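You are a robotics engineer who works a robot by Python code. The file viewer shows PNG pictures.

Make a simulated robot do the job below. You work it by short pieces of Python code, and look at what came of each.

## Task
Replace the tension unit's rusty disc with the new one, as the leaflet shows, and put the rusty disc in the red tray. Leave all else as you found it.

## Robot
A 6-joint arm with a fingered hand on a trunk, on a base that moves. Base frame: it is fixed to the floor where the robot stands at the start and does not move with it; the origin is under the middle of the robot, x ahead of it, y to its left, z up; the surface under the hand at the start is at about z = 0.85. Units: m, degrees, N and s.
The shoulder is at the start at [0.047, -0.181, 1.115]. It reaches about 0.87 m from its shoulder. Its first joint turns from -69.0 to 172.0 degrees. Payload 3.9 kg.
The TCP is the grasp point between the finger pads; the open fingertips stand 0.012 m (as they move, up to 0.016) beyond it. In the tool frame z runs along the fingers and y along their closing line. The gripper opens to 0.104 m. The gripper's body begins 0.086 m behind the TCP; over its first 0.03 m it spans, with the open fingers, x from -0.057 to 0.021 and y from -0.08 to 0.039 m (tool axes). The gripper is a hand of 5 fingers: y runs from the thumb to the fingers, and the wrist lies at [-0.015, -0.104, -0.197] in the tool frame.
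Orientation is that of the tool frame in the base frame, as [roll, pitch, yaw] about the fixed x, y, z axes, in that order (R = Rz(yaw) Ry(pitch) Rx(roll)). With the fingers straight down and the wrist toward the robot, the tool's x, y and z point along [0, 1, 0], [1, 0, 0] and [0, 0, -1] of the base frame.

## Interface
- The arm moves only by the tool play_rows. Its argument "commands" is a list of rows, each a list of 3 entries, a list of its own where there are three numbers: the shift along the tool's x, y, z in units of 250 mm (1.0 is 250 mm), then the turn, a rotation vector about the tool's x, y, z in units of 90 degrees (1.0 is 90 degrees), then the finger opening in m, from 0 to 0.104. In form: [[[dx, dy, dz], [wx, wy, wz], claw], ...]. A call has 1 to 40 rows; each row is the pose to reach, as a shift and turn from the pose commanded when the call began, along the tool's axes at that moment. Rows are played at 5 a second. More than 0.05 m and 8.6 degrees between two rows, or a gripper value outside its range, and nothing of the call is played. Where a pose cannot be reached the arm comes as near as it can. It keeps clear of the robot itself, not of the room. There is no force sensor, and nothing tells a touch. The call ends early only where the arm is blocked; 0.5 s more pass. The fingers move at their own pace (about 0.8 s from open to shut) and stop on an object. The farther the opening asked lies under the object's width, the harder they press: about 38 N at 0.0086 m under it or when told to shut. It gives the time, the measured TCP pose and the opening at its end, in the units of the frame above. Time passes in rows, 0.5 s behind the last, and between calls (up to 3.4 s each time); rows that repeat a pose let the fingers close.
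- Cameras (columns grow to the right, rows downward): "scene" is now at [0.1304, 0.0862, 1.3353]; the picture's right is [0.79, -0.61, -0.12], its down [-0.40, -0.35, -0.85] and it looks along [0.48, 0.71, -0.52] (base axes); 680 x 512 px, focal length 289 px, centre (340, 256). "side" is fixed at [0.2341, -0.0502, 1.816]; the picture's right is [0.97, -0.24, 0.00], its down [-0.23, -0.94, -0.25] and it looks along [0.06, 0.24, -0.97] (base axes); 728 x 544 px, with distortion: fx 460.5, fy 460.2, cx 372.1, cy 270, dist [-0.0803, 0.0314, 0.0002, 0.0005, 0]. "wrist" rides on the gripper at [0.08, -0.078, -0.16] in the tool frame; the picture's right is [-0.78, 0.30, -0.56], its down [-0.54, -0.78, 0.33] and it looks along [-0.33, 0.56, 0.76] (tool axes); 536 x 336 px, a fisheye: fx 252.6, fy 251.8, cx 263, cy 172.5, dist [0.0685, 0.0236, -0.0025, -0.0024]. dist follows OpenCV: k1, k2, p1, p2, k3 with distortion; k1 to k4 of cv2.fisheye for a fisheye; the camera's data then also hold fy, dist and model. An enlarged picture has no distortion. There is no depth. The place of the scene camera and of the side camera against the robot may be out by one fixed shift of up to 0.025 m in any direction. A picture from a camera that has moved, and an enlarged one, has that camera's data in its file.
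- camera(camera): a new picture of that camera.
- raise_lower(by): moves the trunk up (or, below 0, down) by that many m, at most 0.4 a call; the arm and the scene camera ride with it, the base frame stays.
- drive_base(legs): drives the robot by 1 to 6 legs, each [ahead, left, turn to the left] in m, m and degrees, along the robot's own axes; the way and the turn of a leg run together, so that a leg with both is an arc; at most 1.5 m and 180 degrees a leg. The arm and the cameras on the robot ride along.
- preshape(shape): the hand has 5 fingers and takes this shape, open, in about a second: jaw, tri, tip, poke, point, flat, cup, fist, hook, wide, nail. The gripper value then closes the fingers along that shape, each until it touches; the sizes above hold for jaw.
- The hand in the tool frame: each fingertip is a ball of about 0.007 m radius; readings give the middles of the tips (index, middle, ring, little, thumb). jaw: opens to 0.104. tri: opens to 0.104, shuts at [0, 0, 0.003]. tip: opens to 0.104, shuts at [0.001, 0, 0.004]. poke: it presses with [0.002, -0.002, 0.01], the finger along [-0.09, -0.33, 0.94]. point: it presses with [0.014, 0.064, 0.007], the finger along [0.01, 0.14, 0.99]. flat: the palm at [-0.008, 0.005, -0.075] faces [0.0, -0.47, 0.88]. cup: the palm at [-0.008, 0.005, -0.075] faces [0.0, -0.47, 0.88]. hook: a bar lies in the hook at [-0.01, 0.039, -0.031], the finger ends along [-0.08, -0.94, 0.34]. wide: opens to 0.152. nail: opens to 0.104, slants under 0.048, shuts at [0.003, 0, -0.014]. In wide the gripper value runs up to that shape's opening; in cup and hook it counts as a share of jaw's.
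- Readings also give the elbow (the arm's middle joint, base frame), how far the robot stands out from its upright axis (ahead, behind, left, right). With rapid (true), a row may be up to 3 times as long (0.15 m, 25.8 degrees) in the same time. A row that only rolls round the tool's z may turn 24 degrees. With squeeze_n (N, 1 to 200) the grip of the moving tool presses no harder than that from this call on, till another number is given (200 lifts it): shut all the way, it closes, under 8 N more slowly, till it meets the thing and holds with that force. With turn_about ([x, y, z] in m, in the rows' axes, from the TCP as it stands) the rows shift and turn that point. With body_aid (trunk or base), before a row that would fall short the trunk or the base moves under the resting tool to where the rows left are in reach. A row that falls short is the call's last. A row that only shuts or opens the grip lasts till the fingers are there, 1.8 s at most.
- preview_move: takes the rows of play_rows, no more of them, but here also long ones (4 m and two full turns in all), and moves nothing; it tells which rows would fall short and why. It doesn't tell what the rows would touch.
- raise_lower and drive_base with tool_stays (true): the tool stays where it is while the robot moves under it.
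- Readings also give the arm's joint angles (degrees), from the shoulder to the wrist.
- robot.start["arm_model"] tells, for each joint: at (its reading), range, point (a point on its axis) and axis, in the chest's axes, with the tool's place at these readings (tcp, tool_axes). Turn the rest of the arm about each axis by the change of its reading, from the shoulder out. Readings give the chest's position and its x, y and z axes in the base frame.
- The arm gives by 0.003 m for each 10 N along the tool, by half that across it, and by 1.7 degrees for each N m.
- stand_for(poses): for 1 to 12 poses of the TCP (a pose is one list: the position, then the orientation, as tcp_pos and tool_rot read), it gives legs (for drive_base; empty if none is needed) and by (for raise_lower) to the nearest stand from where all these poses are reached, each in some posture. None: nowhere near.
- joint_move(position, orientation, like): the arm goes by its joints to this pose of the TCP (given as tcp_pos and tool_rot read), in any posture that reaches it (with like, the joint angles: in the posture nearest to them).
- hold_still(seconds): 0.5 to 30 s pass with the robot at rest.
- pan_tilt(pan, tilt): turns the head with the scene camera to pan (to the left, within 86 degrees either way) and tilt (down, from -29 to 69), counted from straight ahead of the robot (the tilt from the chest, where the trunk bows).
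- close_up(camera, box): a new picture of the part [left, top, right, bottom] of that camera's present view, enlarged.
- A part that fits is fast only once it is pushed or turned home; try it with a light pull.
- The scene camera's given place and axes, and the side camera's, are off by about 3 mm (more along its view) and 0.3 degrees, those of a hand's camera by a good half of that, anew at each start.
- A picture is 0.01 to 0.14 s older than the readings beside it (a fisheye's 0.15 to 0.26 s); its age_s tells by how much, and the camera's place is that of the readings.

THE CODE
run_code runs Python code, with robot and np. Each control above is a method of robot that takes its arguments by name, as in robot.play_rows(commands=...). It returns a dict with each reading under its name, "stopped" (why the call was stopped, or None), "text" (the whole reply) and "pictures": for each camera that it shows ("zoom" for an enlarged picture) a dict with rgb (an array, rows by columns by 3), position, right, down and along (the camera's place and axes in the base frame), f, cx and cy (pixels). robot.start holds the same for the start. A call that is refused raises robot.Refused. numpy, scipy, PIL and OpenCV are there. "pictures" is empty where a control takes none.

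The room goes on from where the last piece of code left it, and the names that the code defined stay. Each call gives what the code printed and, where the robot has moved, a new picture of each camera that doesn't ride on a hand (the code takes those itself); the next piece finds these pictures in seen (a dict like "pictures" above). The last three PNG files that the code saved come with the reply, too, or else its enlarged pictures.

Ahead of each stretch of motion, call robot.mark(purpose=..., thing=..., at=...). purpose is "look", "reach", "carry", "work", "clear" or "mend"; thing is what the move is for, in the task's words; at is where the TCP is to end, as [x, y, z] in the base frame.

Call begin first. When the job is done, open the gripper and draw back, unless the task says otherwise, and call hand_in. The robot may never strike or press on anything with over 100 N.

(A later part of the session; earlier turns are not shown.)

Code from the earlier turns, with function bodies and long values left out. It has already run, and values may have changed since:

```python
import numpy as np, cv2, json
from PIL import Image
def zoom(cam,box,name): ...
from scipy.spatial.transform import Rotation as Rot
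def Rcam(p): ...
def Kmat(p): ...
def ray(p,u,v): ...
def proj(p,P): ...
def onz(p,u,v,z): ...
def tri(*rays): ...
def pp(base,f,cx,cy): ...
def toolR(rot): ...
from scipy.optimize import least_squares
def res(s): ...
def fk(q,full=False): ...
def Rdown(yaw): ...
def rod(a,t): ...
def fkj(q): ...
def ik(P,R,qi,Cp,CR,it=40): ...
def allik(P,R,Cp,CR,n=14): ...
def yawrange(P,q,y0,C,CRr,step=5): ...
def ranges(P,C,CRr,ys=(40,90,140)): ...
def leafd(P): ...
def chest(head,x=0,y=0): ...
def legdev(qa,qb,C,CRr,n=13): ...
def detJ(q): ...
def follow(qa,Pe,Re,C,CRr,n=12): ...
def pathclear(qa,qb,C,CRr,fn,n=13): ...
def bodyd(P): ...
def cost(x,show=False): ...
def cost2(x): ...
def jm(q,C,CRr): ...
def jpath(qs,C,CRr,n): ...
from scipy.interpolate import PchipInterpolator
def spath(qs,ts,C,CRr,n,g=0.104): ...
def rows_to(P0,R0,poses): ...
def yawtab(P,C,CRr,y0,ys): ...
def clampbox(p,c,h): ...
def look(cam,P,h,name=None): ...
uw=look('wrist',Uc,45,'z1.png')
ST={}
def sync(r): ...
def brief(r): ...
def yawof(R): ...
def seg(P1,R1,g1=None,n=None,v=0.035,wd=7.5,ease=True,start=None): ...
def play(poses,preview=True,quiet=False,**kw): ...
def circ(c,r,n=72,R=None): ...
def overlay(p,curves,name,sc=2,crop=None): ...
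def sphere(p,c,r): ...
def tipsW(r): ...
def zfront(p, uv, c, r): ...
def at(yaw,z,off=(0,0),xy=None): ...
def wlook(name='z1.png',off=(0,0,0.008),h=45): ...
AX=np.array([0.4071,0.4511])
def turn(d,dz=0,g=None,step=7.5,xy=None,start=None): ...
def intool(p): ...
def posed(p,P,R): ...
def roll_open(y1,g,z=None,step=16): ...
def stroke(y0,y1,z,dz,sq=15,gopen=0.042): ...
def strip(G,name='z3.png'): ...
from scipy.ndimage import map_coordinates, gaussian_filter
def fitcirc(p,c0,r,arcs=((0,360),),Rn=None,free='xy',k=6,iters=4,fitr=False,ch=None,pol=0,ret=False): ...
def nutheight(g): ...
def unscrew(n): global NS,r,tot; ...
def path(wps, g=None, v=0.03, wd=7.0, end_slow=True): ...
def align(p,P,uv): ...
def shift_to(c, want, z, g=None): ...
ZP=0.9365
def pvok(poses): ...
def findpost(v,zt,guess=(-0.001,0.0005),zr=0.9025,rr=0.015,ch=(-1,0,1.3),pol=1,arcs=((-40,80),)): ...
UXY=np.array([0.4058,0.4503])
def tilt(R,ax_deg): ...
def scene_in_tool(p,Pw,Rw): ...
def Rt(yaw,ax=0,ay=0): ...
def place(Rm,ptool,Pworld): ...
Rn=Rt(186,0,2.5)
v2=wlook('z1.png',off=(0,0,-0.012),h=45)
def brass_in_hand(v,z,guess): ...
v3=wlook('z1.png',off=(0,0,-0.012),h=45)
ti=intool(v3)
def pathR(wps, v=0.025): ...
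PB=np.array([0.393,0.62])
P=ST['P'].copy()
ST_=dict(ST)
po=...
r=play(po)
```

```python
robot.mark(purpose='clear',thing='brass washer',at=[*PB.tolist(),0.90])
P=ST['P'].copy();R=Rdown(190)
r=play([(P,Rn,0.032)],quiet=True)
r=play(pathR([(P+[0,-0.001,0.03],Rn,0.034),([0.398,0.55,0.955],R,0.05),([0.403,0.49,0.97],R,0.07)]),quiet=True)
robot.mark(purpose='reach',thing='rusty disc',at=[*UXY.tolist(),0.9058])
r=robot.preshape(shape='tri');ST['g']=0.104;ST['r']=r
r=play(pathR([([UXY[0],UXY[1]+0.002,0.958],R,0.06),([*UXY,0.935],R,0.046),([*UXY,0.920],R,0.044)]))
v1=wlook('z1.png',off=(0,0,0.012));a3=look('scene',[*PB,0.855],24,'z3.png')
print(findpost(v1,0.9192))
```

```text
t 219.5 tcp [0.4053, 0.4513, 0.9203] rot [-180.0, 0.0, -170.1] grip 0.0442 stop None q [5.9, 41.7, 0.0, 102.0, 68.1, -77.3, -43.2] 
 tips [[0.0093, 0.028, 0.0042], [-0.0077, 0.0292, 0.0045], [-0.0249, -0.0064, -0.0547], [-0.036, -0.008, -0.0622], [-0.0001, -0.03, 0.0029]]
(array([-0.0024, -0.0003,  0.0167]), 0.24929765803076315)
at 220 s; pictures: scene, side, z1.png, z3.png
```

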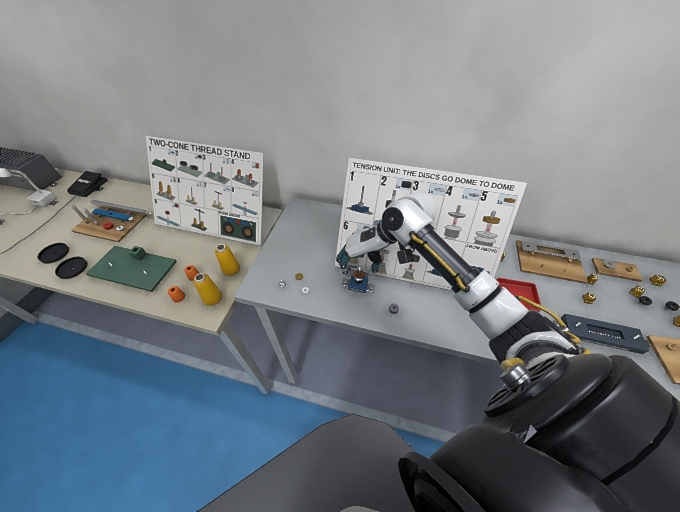

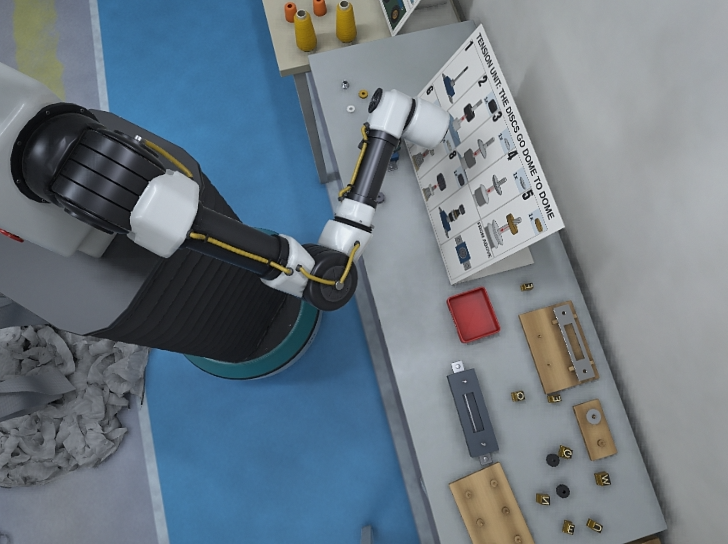

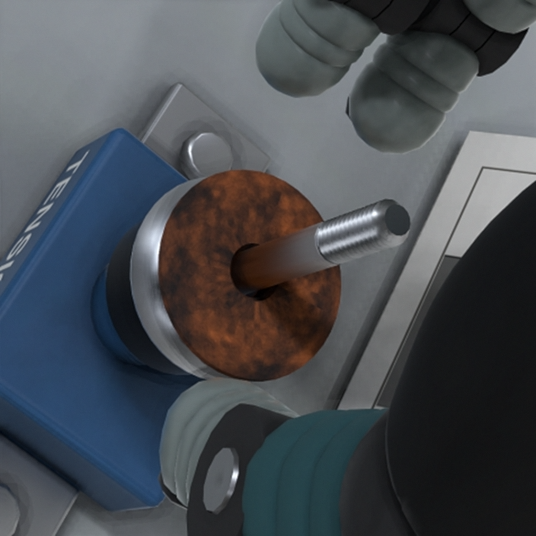

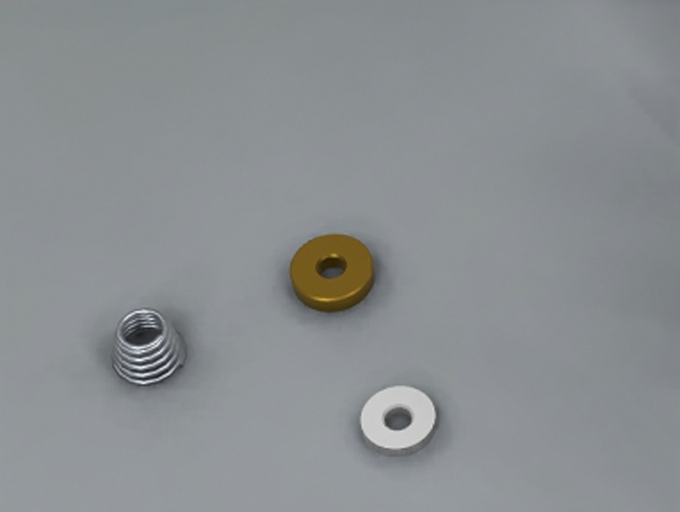

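```python
ti=intool(v1);zt=0.9196
cp=onz(ti,398,221,zt-ZP);print(cp)
cr,rr_,e=fitcirc(ti,onz(ti,250,275,zt-0.9025),0.015,k=5,ch=(-1,0,1.3),pol=1,fitr=True);print(cr,rr_,e)
P=shift_to(cp,(-0.0014,0.0005),0.9057);print(P)
r=play(seg(P,R,0.044,n=3)+[(P,R,0.044),(P,R,0.0)],squeeze_n=7)
v2=wlook();a2=look('scene',[*AX,0.905],17,'z2.png');RU_ON=dict(P=P.copy(),r=r,g=v2)
```

```text
[-0.0036  0.0009 -0.0169]
[-0.0028 -0.0001  0.0171] 0.01525000845571176 0.4712192517835573
[0.4079 0.4511 0.9057]
t 222.3 tcp [0.4087, 0.4516, 0.9055] rot [-180.0, 0.0, -170.1] grip 0.0216 stop None q [6.4, 39.9, 0.0, 99.3, 66.9, -77.0, -45.6] 
 tips [[0.0094, 0.0156, 0.0047], [-0.0072, 0.0168, 0.0035], [-0.0253, -0.0065, -0.06], [-0.0356, -0.0071, -0.0666], [-0.0001, -0.0196, 0.0039]]
at 222 s; pictures: scene, side, z1.png, z2.png
```

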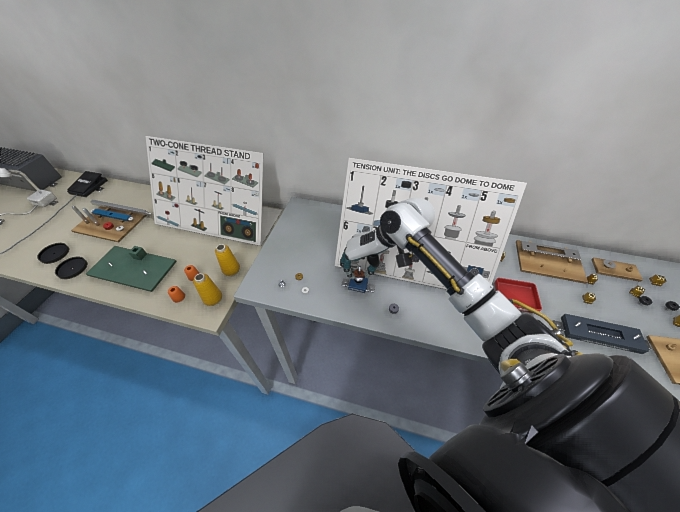

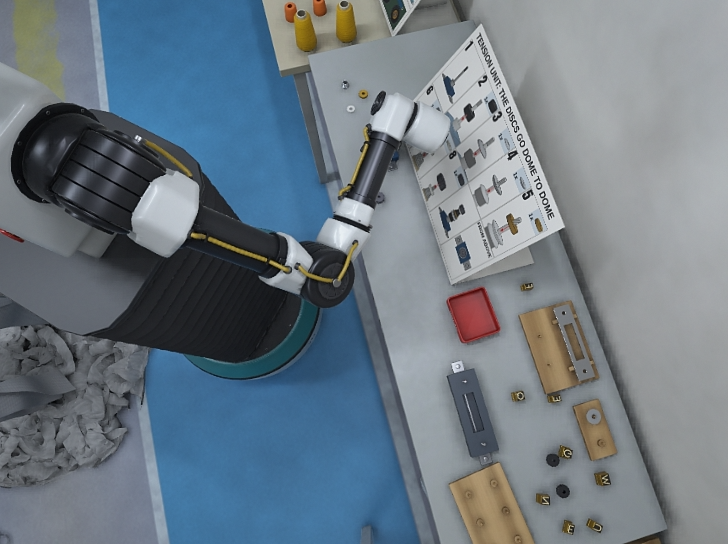

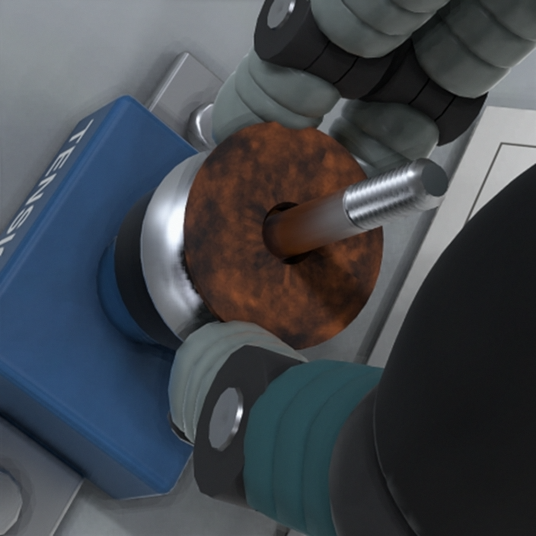

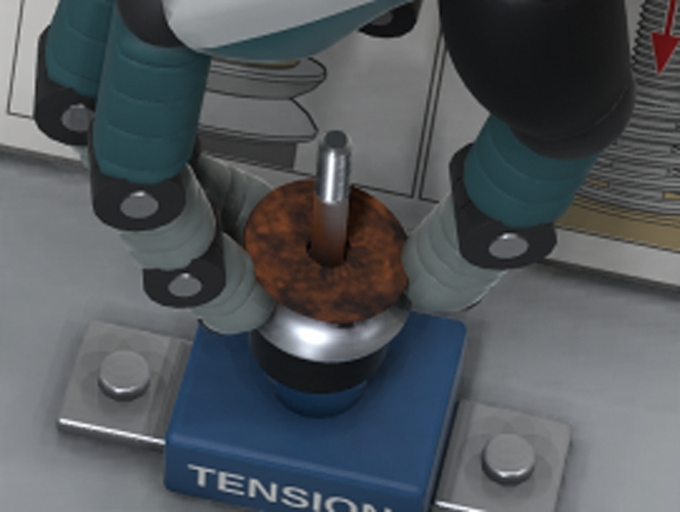

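```python
def fitcirc3(p,c0,r,arcs=((0,360),),k=5,ch=None,pol=0,tilt0=(0,0),fixz=True,iters=5,fitr=False):
    img=p['rgb'].astype(float)
    chans=[gaussian_filter(img[...,i],1.0) for i in range(3)] if ch is None else [gaussian_filter(img@np.array(ch,float),1.0)]
    th=np.radians(np.concatenate([np.arange(a,b,3.) for a,b in arcs]))
    def pts(x,t=th,sc=1):
        Rn_=Rot.from_euler('xy',x[3:5],degrees=True).as_matrix()
        return x[:3]/1000+sc*x[5]/1000*np.c_[np.cos(t),np.sin(t),0*t]@Rn_.T
    x=np.r_[np.array(c0)*1000,tilt0,r*1000].astype(float);fr=[0,1,3,4]+([] if fixz else [2])+([5] if fitr else [])
    for it in range(iters):
        uv=proj(p,pts(x));tn=proj(p,pts(x,th+.01))-uv;nn=np.c_[tn[:,1],-tn[:,0]];nn/=np.linalg.norm(nn,axis=1)[:,None]
        nn*=np.sign(((proj(p,pts(x,sc=1.05))-uv)*nn).sum(1))[:,None]
        kk=k if it<3 else 3;s_=np.arange(-kk,kk+.01,.25);P_=uv[:,None]+s_[None,:,None]*nn[:,None]
        gs=[np.gradient(map_coordinates(c_,[P_[...,1],P_[...,0]],order=1,mode='nearest'),axis=1) for c_ in chans]
        g=np.sqrt(sum(a*a for a in gs)) if pol==0 else pol*sum(gs)
        tg=P_[np.arange(len(th)),g.argmax(1)]
        def f(d):
            y=x.copy();y[fr]+=d;return ((proj(p,pts(y))-tg)*nn).sum(1)
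        s=least_squares(f,np.zeros(len(fr)),loss='cauchy',f_scale=0.6);x[fr]+=s.x
    return x.round(2),round(float(np.median(np.abs(s.fun))),2),pts(x,np.linspace(0,2*np.pi,72))
ti=intool(v2)
x,e,cv=fitcirc3(ti,onz(ti,284,234,0.001),0.01525,arcs=((-30,50),(75,105),(135,250)),k=8,ch=(-1,0,1.3),pol=1,fixz=False);print(x,e)
Tt=np.array(r['fingertips']);print(onz(ti,433,179,0.9052-ZP))
overlay(ti,[cv,sphere(ti,Tt[0],0.007),sphere(ti,Tt[1],0.007),sphere(ti,Tt[4],0.0083)],'z1.png',sc=3,crop=(130,40,470,440))
```

```text
[ 0.48  1.65 -0.49 -7.8  -1.29 15.25] 0.2
[-0.0001  0.0022 -0.0313]
at 222 s; pictures: z1.png
```

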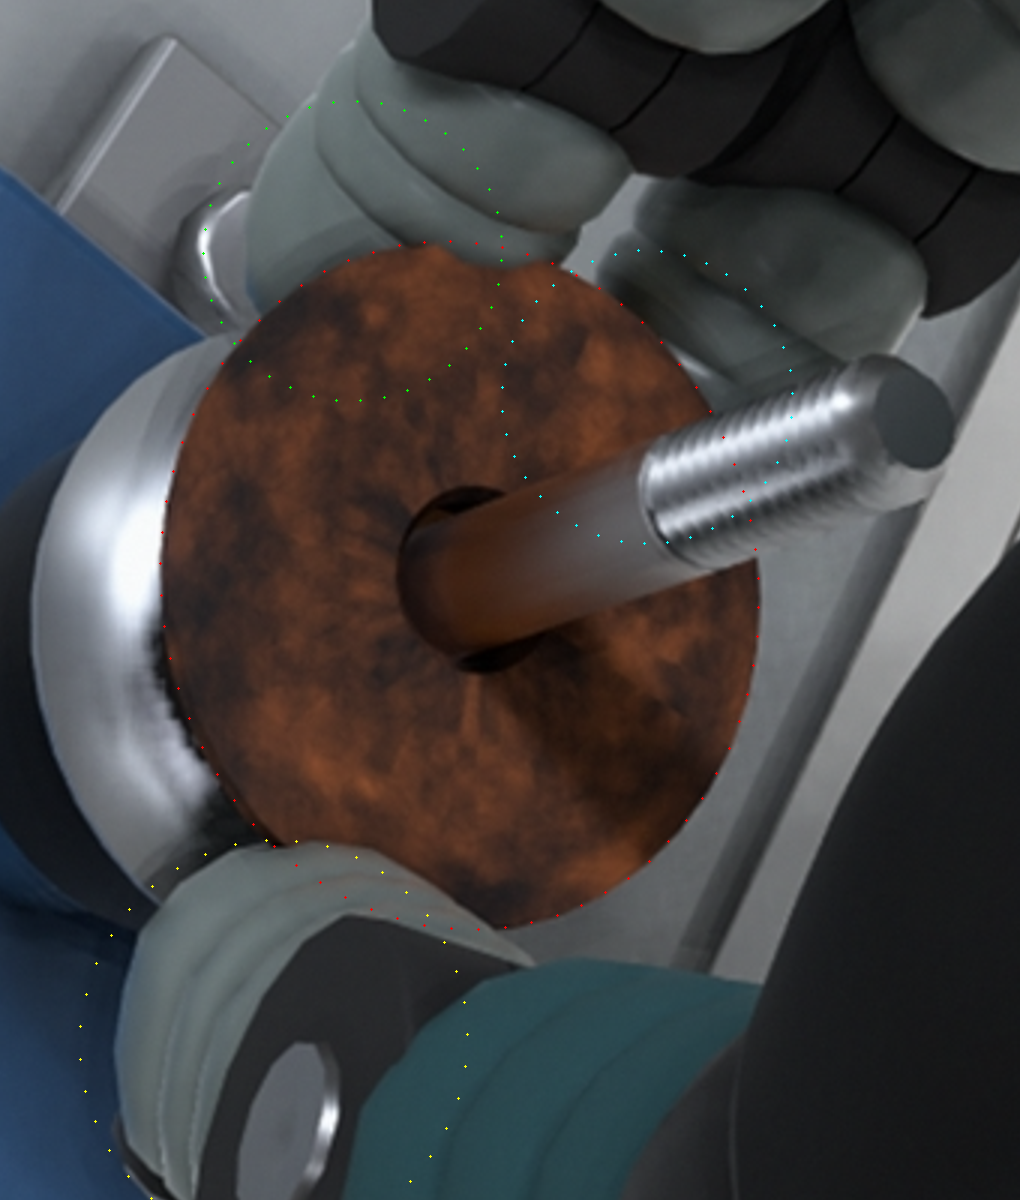

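```python
robot.mark(purpose='carry',thing='rusty disc (to the red tray)',at=[0.487,0.042,0.875])
P=ST['P'].copy()
r=play([(P+[0,0,d],R,0.0) for d in (0.002,0.006,0.012,0.019,0.027,0.035,0.043,0.051,0.058)])
v3=wlook('z1.png',off=(0,0,0.02),h=50);a2=look('scene',[*AX,0.925],24,'z2.png')
ti=intool(v3)
x,e,cv=fitcirc3(ti,[0.0005,0.0016,-0.0005],0.01525,arcs=((-30,20),(75,105),(135,250)),k=8,ch=(-1,0,1.3),pol=1,fixz=False,tilt0=(-8,-1));print(x,e)
```

```text
t 224.9 tcp [0.4091, 0.4516, 0.9633] rot [-180.0, 0.1, -170.0] grip 0.0 stop None q [7.5, 46.3, 0.0, 105.8, 71.8, -79.0, -38.4] 
 tips [[0.0092, 0.0048, 0.0053], [-0.0083, 0.0037, 0.0053], [-0.0251, -0.0075, -0.0547], [-0.0362, -0.008, -0.0617], [-0.0001, -0.0073, 0.003]]
[ 2.37  2.01 -2.76 -4.12  0.9  15.25] 1.89
at 225 s; pictures: scene, side, z1.png, z2.png
```

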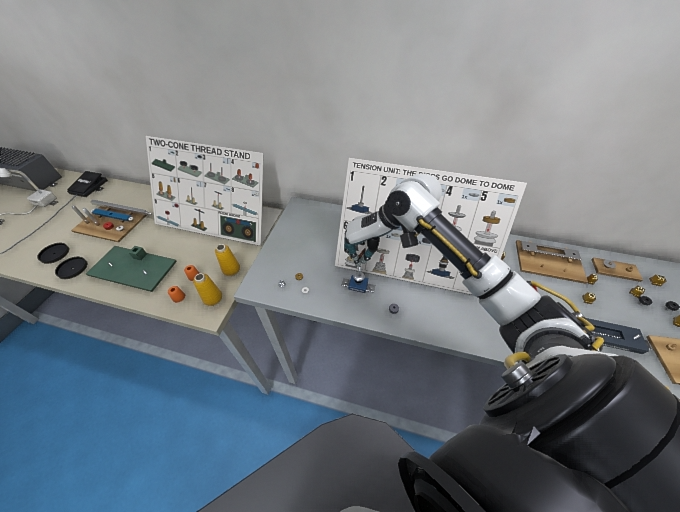

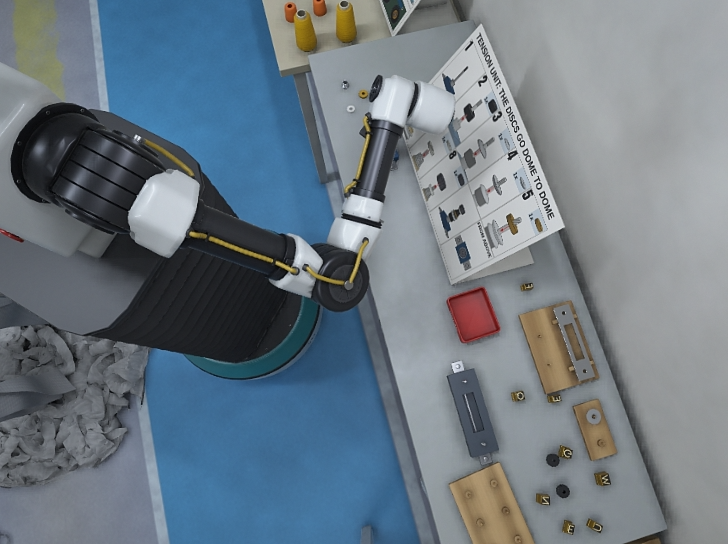

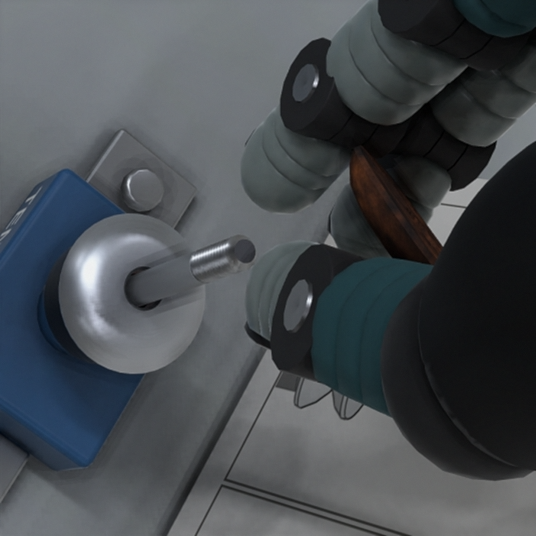

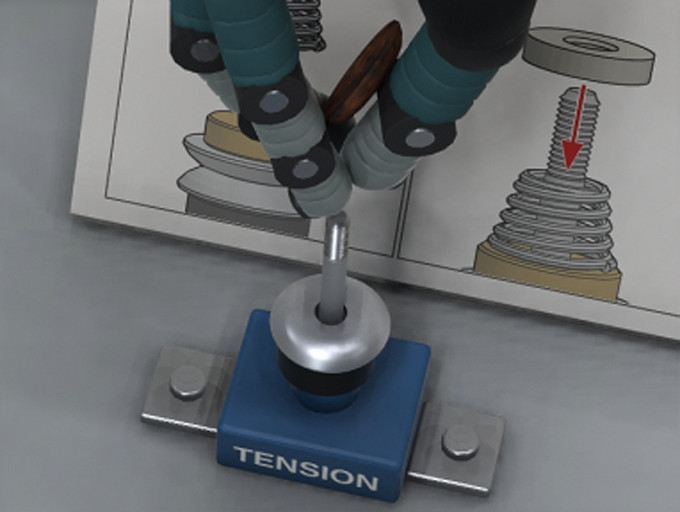

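```python
v4=wlook('z1.png',off=(-0.005,0,-0.018),h=40)
im=np.clip(v4['rgb'].astype(float)*2.2,0,255).astype(np.uint8);Image.fromarray(im).resize((804,804),Image.BICUBIC).save('z1.png')
a2=look('scene',[*AX,0.975],19,'z2.png')
im=np.clip(a2['rgb'].astype(float)*1.5,0,255).astype(np.uint8);Image.fromarray(im).resize((1020,768),Image.BICUBIC).save('z2.png')
print(robot.preview_move(commands=[[[0,0,0],[0,0,0],0.0]])['text'])
```

```text
every row is in reach
fingertips at the last pose, as now bent (base frame): [[0.398, 0.454, 0.958], [0.415, 0.457, 0.958], [0.433, 0.449, 1.018], [0.444, 0.45, 1.025], [0.409, 0.445, 0.96]]
at 225 s; pictures: scene, side, z1.png, z2.png
```

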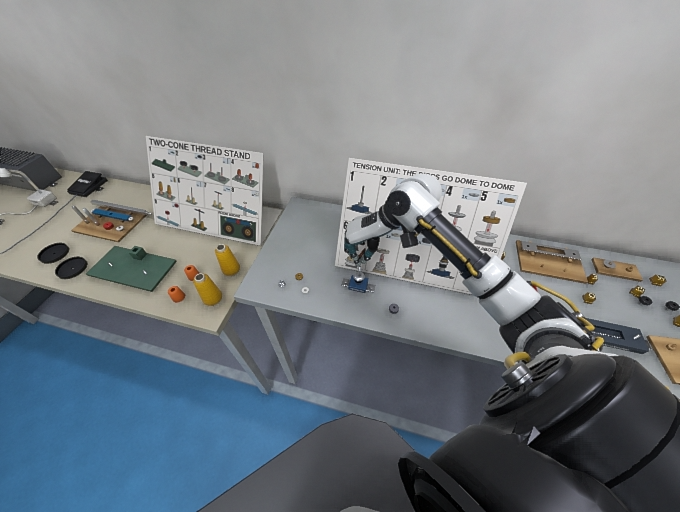

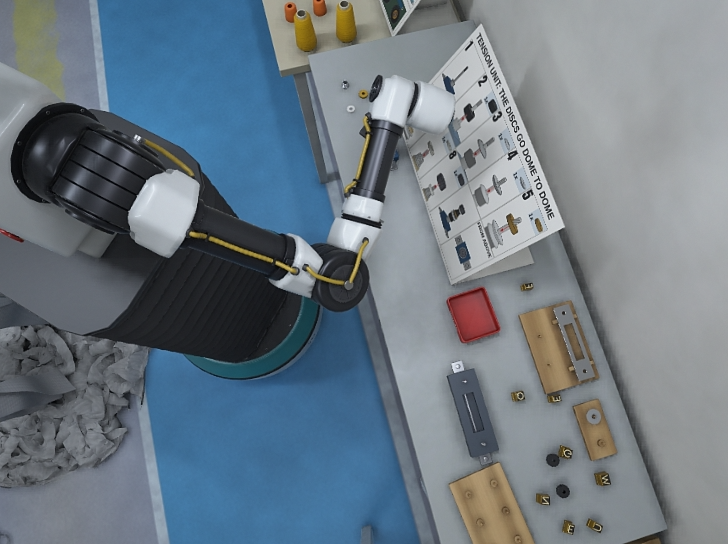

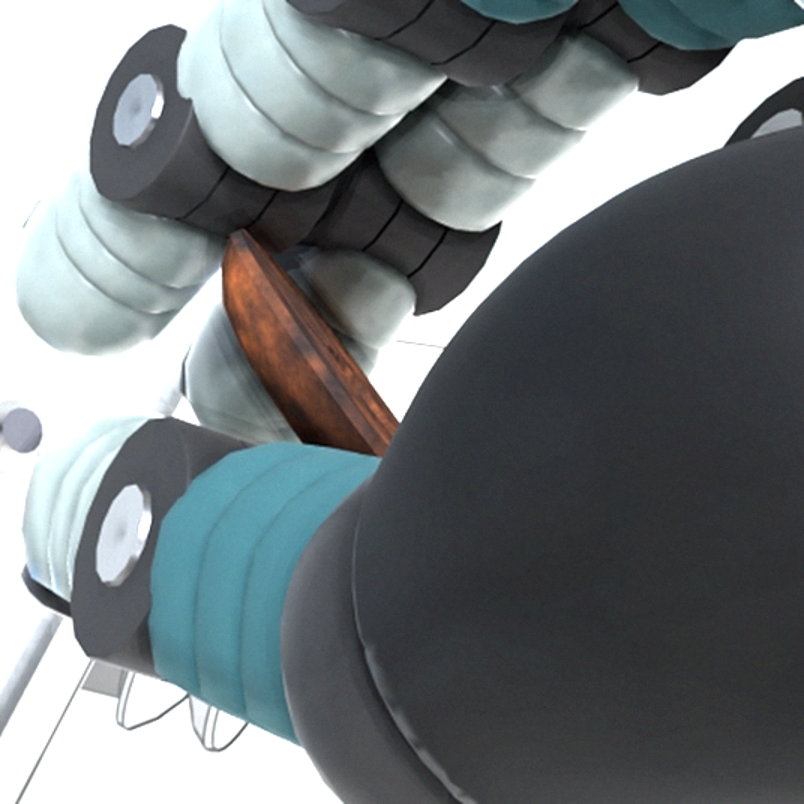

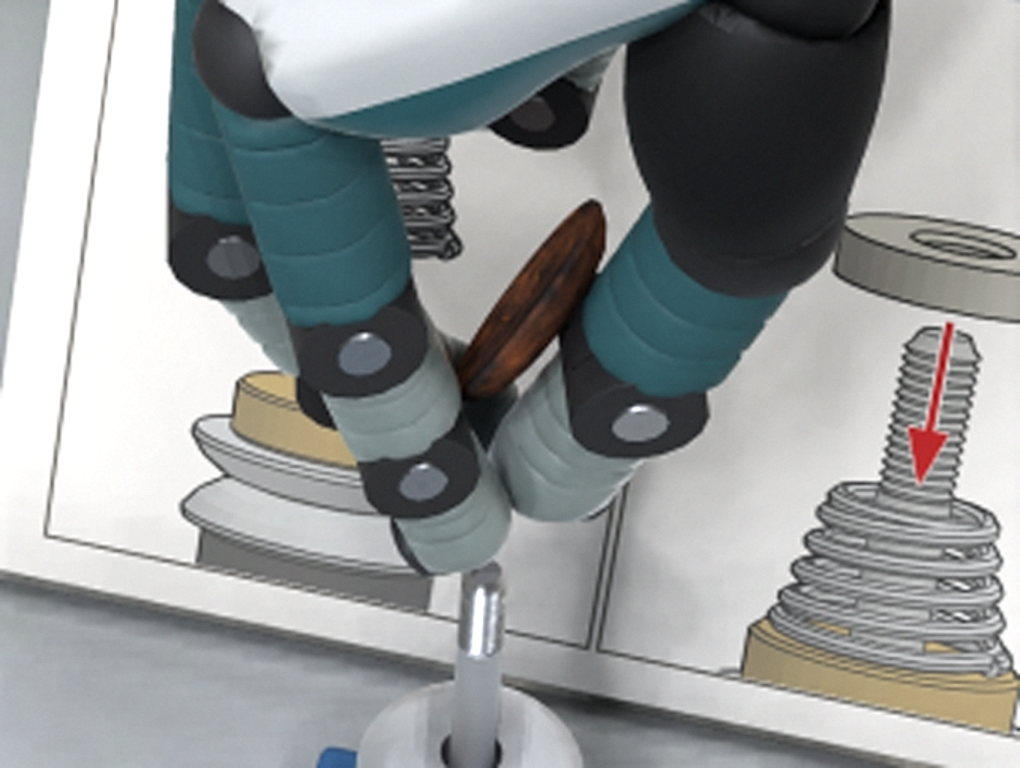

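```python
ti=intool(v4);Pw=np.array([0.4087,0.4516,0.9633]);Rw=Rdown(190)
cp=onz(intool(v3),243,251,0.9633-ZP);print(cp)
st=align(scene_in_tool(a2,Pw,Rw),cp,(483/1.5,572/1.5))
def ell(x,t): return x[:3]/1000+0.01525*np.c_[np.cos(t),np.sin(t),0*t]@Rot.from_euler('xy',x[3:5],degrees=True).as_matrix().T
tt=np.linspace(0,2*np.pi,720)
ob_w=np.array([(240,230),(275,262),(330,327),(385,400),(224,255)])/1.5
ob_s=np.array([(594,200),(575,210),(520,275),(470,350),(460,380),(606,215)])/1.5
def f(x):
    a=proj(ti,ell(x,tt));b=proj(st,ell(x,tt))
    return np.r_[[np.linalg.norm(a-o,axis=1).min() for o in ob_w[:4]],[np.linalg.norm(b-o,axis=1).min() for o in ob_s[:5]],0.7*(proj(st,x[:3]/1000)-np.array([530,290])/1.5)]
c0=tri(ray(ti,245,253),ray(st,530/1.5,290/1.5));print(c0)
for t0_ in ((45,0),(45,20),(45,-20)):
    s=least_squares(f,np.r_[c0[0]*1000,t0_],diff_step=1e-2);print(s.x.round(1),s.cost,Rot.from_euler('xy',s.x[3:5],degrees=True).as_matrix()[:,2])
overlay(st,[ell(s.x,tt[::10])],'z2.png',sc=2);overlay(ti,[ell(s.x,tt[::10])],'z1.png',sc=2)
```

```text
[0.0008 0.0012 0.0268]
(array([-0.0038, -0.002 , -0.0218]), [0.001, 0.001])
[ -3.4  -3.  -23.2  53.9  24. ] 32.408569834354395 [ 0.2399 -0.8078  0.5384]
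[ -3.3  -3.4 -23.2  50.9  21.5] 48.45178237452368 [ 0.2311 -0.7765  0.5862]
[ -3.9  -2.8 -22.2  53.7  24.1] 30.161501835520976 [ 0.2419 -0.8062  0.5399]
at 225 s; pictures: z2.png, z1.png
```

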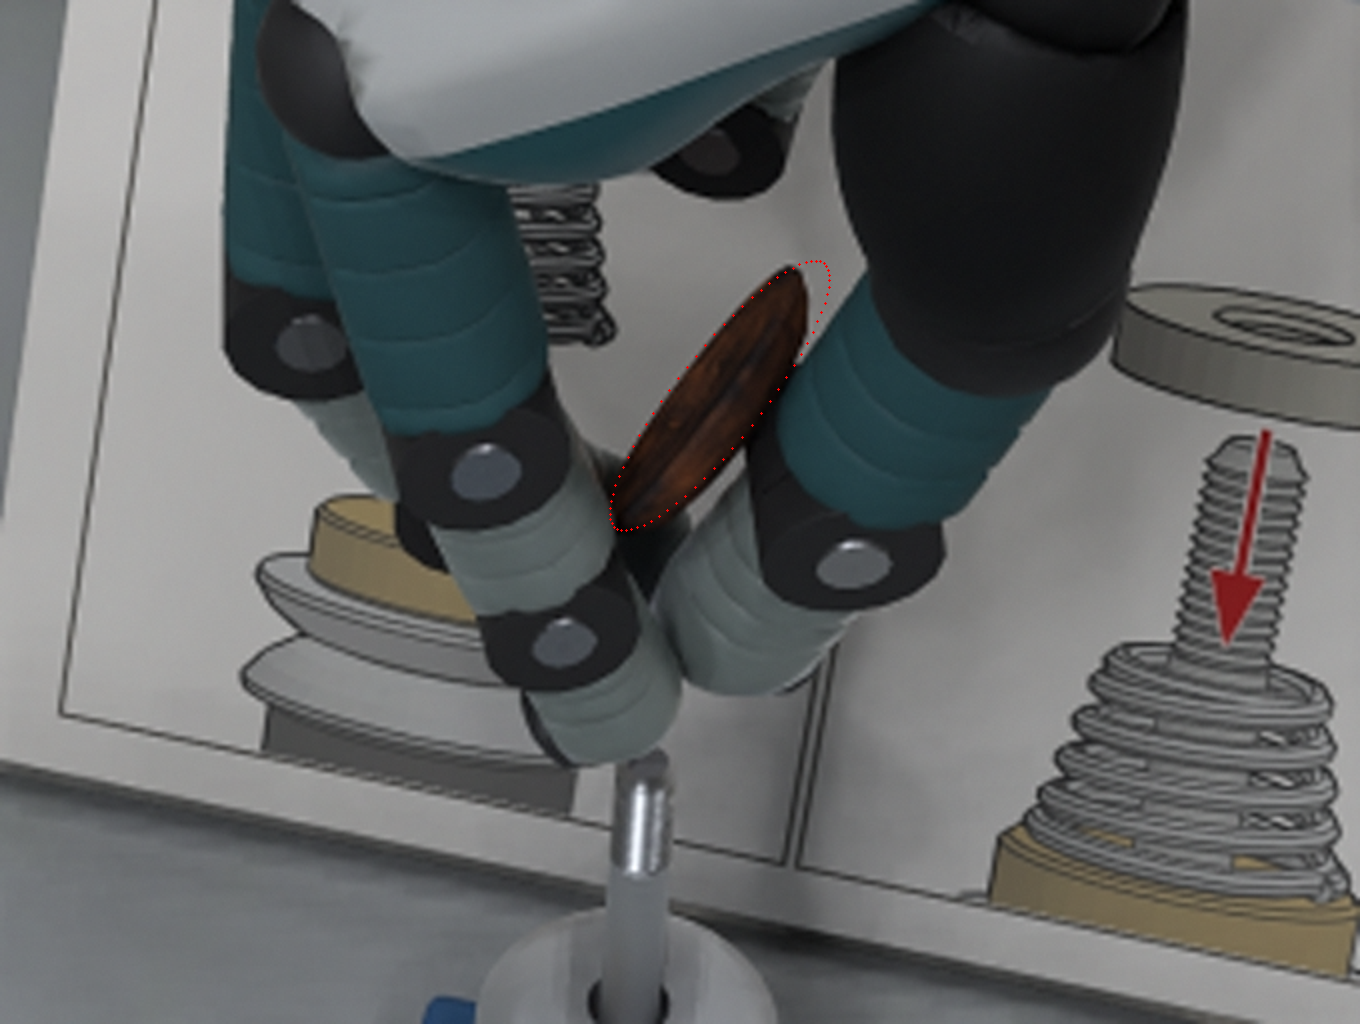

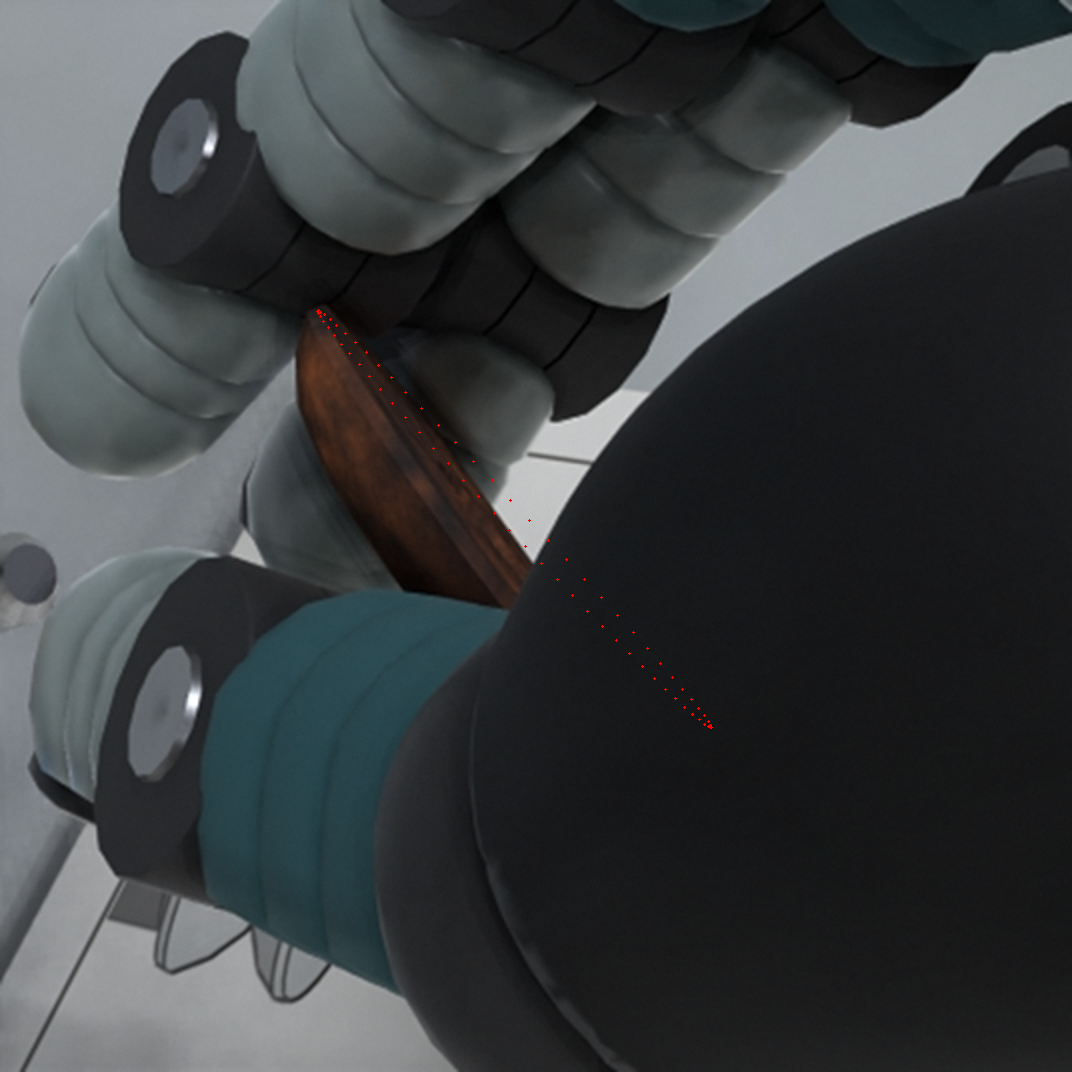

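```python
Cc,CRc=np.array(r['chest position']),np.array(r['chest axes']).T
Rc_=Rt(190,0,-5)
for d in ((0.0,-0.36),(0.03,-0.36),(0.02,-0.38)):
    q,e=ik([0.487,0.04,0.87],Rc_,r['joint angles'],Cc+[*d,0],CRc);print(d,q.round(0),e,detJ(q))
robot.mark(purpose='carry',thing='rusty disc (to the red tray)',at=[0.487,0.042,0.872])
ST['g']=0.0
po=pathR([([0.402,0.405,0.958],Rt(190,0,-3.5),0.0),([0.397,0.385,0.93],Rc_,0.0),([0.395,0.38,0.897],Rc_,0.0)],v=0.008)
print(len(po))
r=play(po)
v4=wlook('z1.png',off=(-0.005,0,-0.018),h=40);a2=look('scene',ST['P']+[0,0,0.012],19,'z2.png')
```

```text
(0.0, -0.36) [ 12.  43.   0.  79.  73. -72. -65.] 9.707854727192898e-05 -0.024888584183401865
(0.03, -0.36) [  5.  45.   0.  88.  73. -68. -60.] 3.705321062424047e-05 -0.022846919670716254
(0.02, -0.38) [ 10.  41.   0.  84.  69. -72. -61.] 1.4148789014599364e-05 -0.025359919873824473
20
t 229.8 tcp [0.395, 0.38, 0.8964] rot [-179.9, 5.2, -170.1] grip 0.0 stop None q [-14.7, 59.1, 0.0, 108.8, 77.3, -53.7, -45.2] 
 tips [[0.0086, 0.0032, 0.0038], [-0.0092, 0.0031, 0.0029], [-0.0244, -0.0042, -0.0663], [-0.0367, -0.0049, -0.0713], [0.0002, -0.0034, 0.0028]]
at 230 s; pictures: scene, side, z1.png, z2.png
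```

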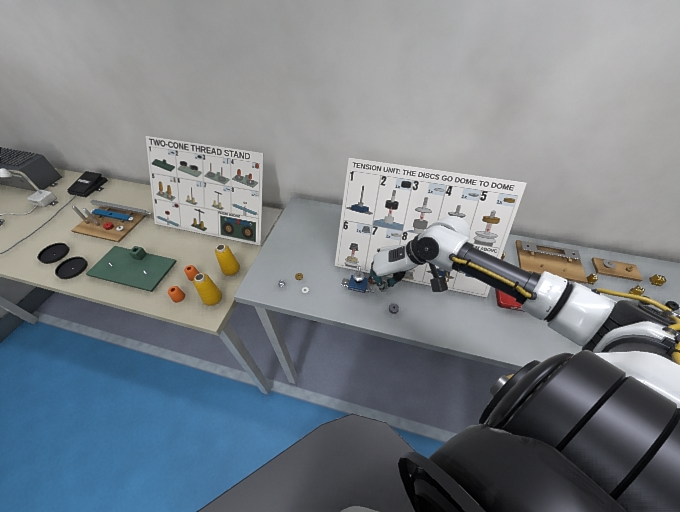

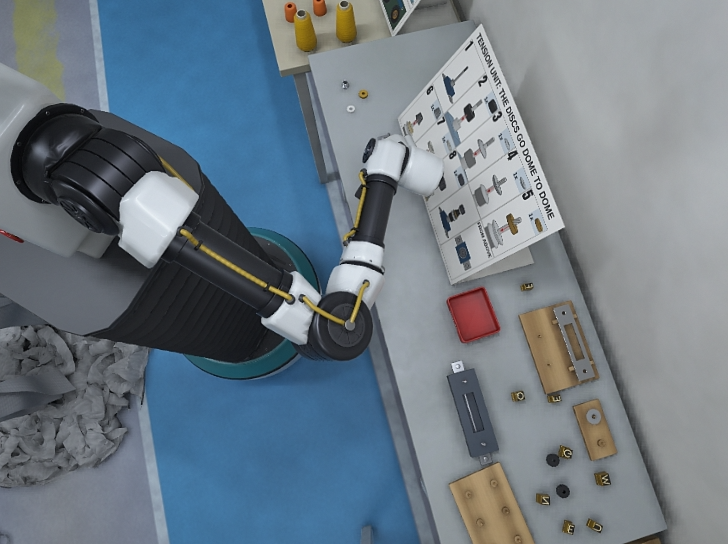

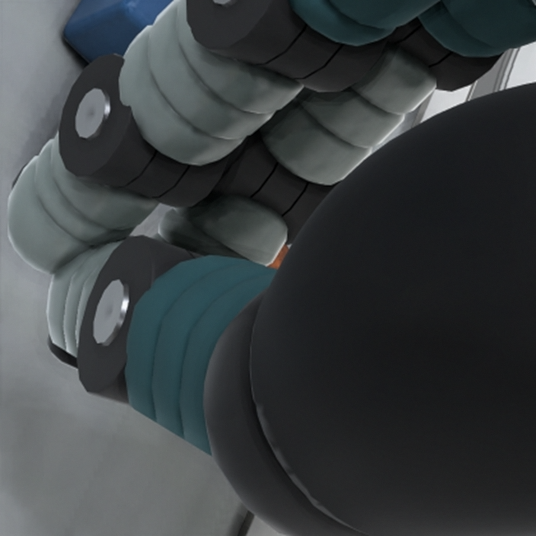

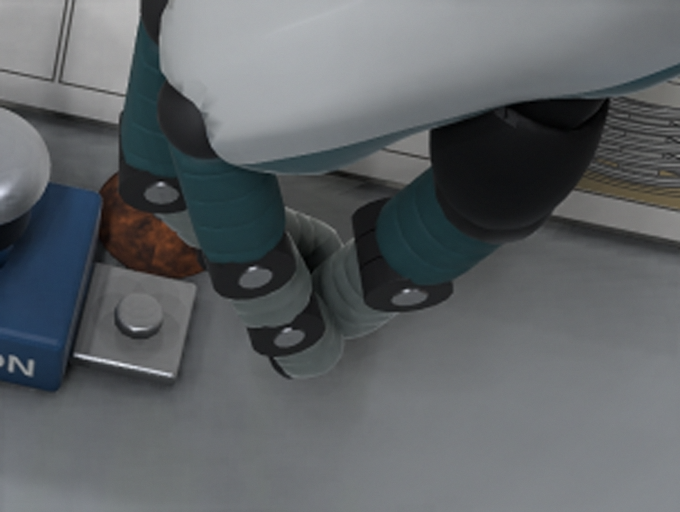

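```python
robot.mark(purpose='mend',thing='rusty disc (fell behind the unit)',at=[0.385,0.39,0.935])
r=play(pathR([([0.39,0.385,0.925],Rdown(165),0.0),([0.385,0.39,0.935],Rdown(100),0.0)]))
D0=np.array([0.433,0.41,0.853])
v4=look('wrist',D0,50,'z1.png');a2=look('scene',D0,22,'z2.png');b2=look('side',D0,26,'z3.png')
```

```text
t 234.2 tcp [0.3837, 0.3892, 0.9342] rot [-179.9, -0.1, 100.2] grip 0.0 stop None q [-9.6, 24.0, 0.0, 122.2, -2.9, -85.2, 47.5] 
 tips [[0.0086, 0.0032, 0.0038], [-0.0092, 0.0031, 0.0029], [-0.0244, -0.0042, -0.0663], [-0.0367, -0.0049, -0.0713], [0.0002, -0.0034, 0.0028]]
at 234 s; pictures: scene, side, z1.png, z2.png, z3.png
```

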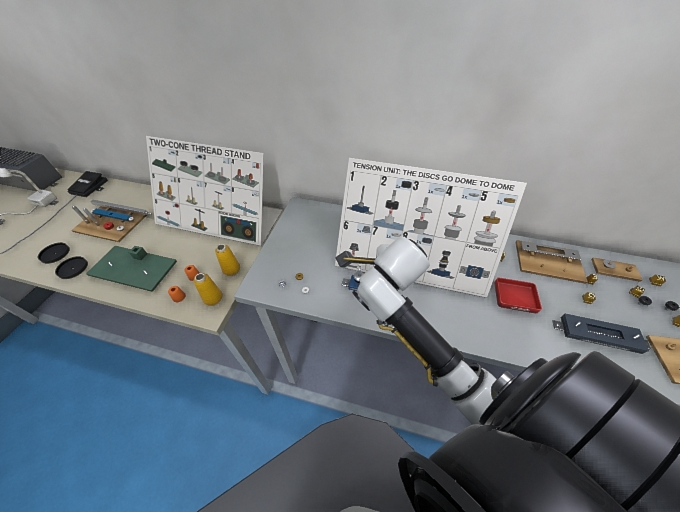

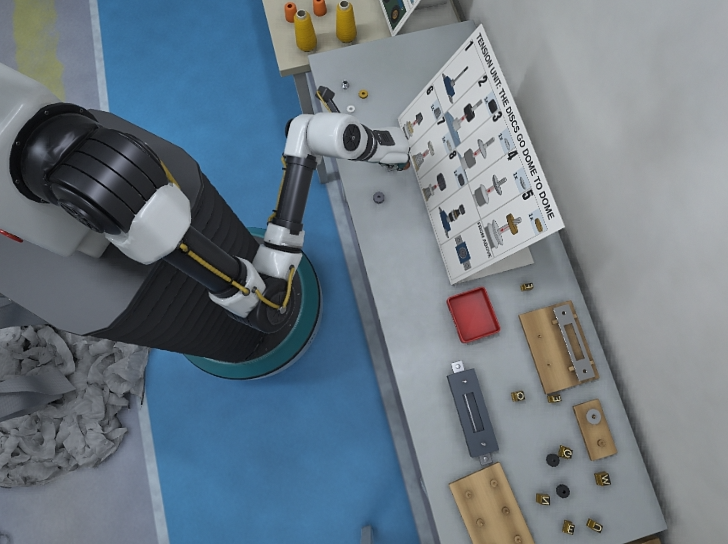

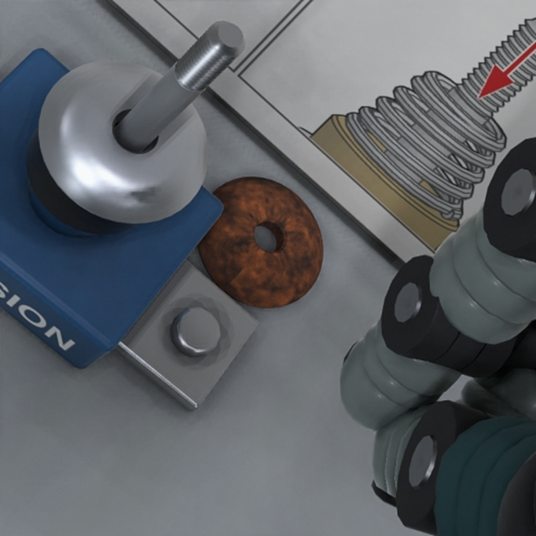

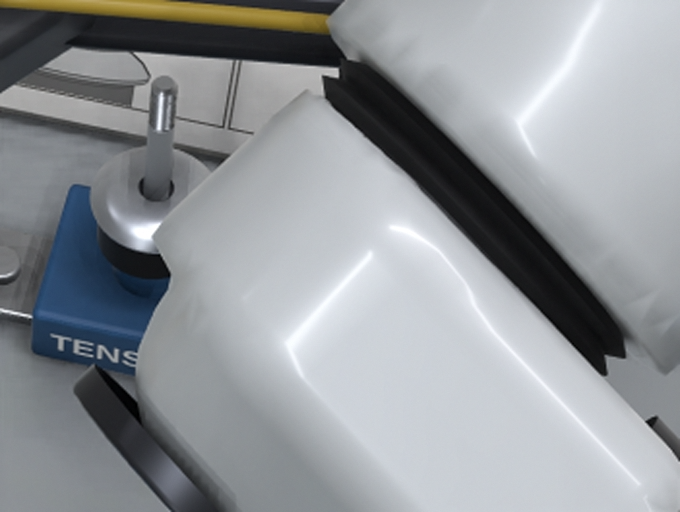

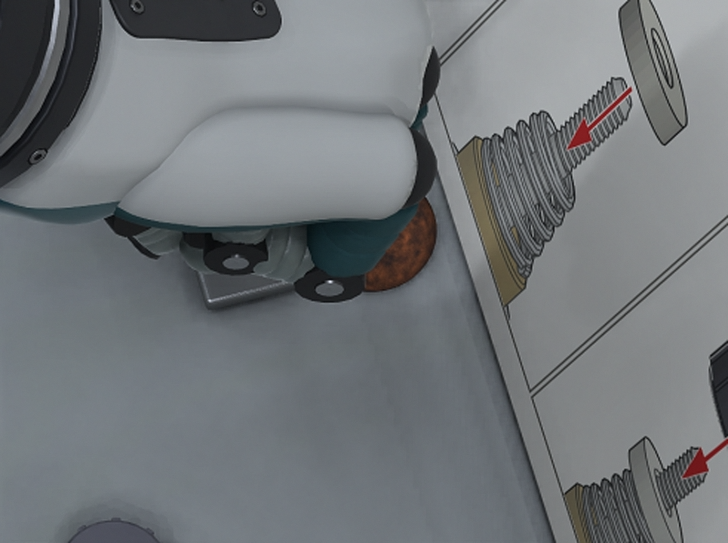

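```python
ZT=0.8505
print('post',onz(v4,230,37,ZP))
cd,rd,e=fitcirc(v4,onz(v4,261,241,ZT+0.001),0.01525,arcs=((-200,70),),k=6,ch=(-1,0,1.3),pol=1,fitr=True);print('disc',cd,rd,e,'hole',onz(v4,268,236,ZT+0.005))
print('tab',onz(v4,259,321,ZT+0.003),onz(v4,196,405,ZT+0.003),'block',onz(v4,223,206,ZT+0.018),onz(v4,108,350,ZT+0.018))
print('leaflet lower edge',onz(v4,305,188,ZT),onz(v4,395,278,ZT),onz(v4,150,45,ZT),'white edge',onz(v4,310,186,ZT+0.003))
print('leaflet line',tri(ray(v4,240,75),ray(uw,400,197)))
a=robot.start['pictures']['side']['rgb'];b=seen['side']['rgb']
print(cv2.phaseCorrelate(a[160:280,450:570].mean(2).astype(np.float32),b[160:280,450:570].mean(2).astype(np.float32)))
```

```text
post [0.4083 0.4515 0.9365]
disc [0.4357 0.4157 0.8515] 0.014953478609371981 0.251740082630959 hole [0.4354 0.4158 0.8555]
tab [0.4197 0.4062 0.8535] [0.3966 0.4065 0.8535] block [0.4261 0.4288 0.8685] [0.3876 0.4287 0.8685]
leaflet lower edge [0.4542 0.4149 0.8505] [0.4523 0.3856 0.8505] [0.455  0.461  0.8505] white edge [0.4535 0.4147 0.8535]
leaflet line (array([0.4548, 0.4433, 0.865 ]), [0.0004, 0.0004])
((0.005654374059325562, 0.0041096056187654995), 0.9915501376986504)
at 234 s; pictures: none, as the robot has not moved
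```

```python
robot.mark(purpose='mend',thing='rusty disc (draw it out with a fingertip)',at=[0.375,0.391,0.86])
r=robot.preshape(shape='point');brief(r);ST['r']=r;print(r['text'])
v4=look('wrist',[0.43,0.41,0.89],70,'z1.png');b2=look('side',[0.41,0.40,0.92],40,'z3.png')
```

```text
t 235.8 tcp [0.3838, 0.3891, 0.9344] rot [-179.9, -0.1, 100.2] grip 0.0 stop None q [-9.6, 24.0, 0.0, 122.3, -3.0, -85.2, 47.4] 
 tips [[0.014, 0.0663, -0.0018], [-0.0105, -0.0079, -0.0522], [-0.025, -0.0095, -0.0594], [-0.037, -0.0101, -0.0622], [0.0187, 0.0323, -0.0257]]
time: 235.8
tcp_pos: [0.3838, 0.3891, 0.9344]
tool_rot: [-179.9, -0.1, 100.2]
grip_width: 0.0
shape: point
fingertips: [[0.014, 0.0663, -0.0018], [-0.0105, -0.0079, -0.0522], [-0.025, -0.0095, -0.0594], [-0.037, -0.0101, -0.0622], [0.0187, 0.0323, -0.0257]]
joint angles: [-9.6, 24.0, 0.0, 122.3, -3.0, -85.2, 47.4]
elbow: [0.0873, 0.1417, 1.0308]
trunk travel left (down, up): [-0.435, 0.022]
robot x, y, heading: [-0.1392, 0.3591, 48.0]
stands out: [0.444, 0.303, 0.294, 0.435]
chest position: [-0.1567, 0.3353, 1.3317]
chest axes: [[0.6667, 0.7454, -0.0017], [-0.7454, 0.6667, 0.0029], [0.0033, -0.0007, 1.0]]
head pan, tilt: [-32.1, 50.0]
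at 236 s; pictures: scene, side, z1.png, z3.png
```

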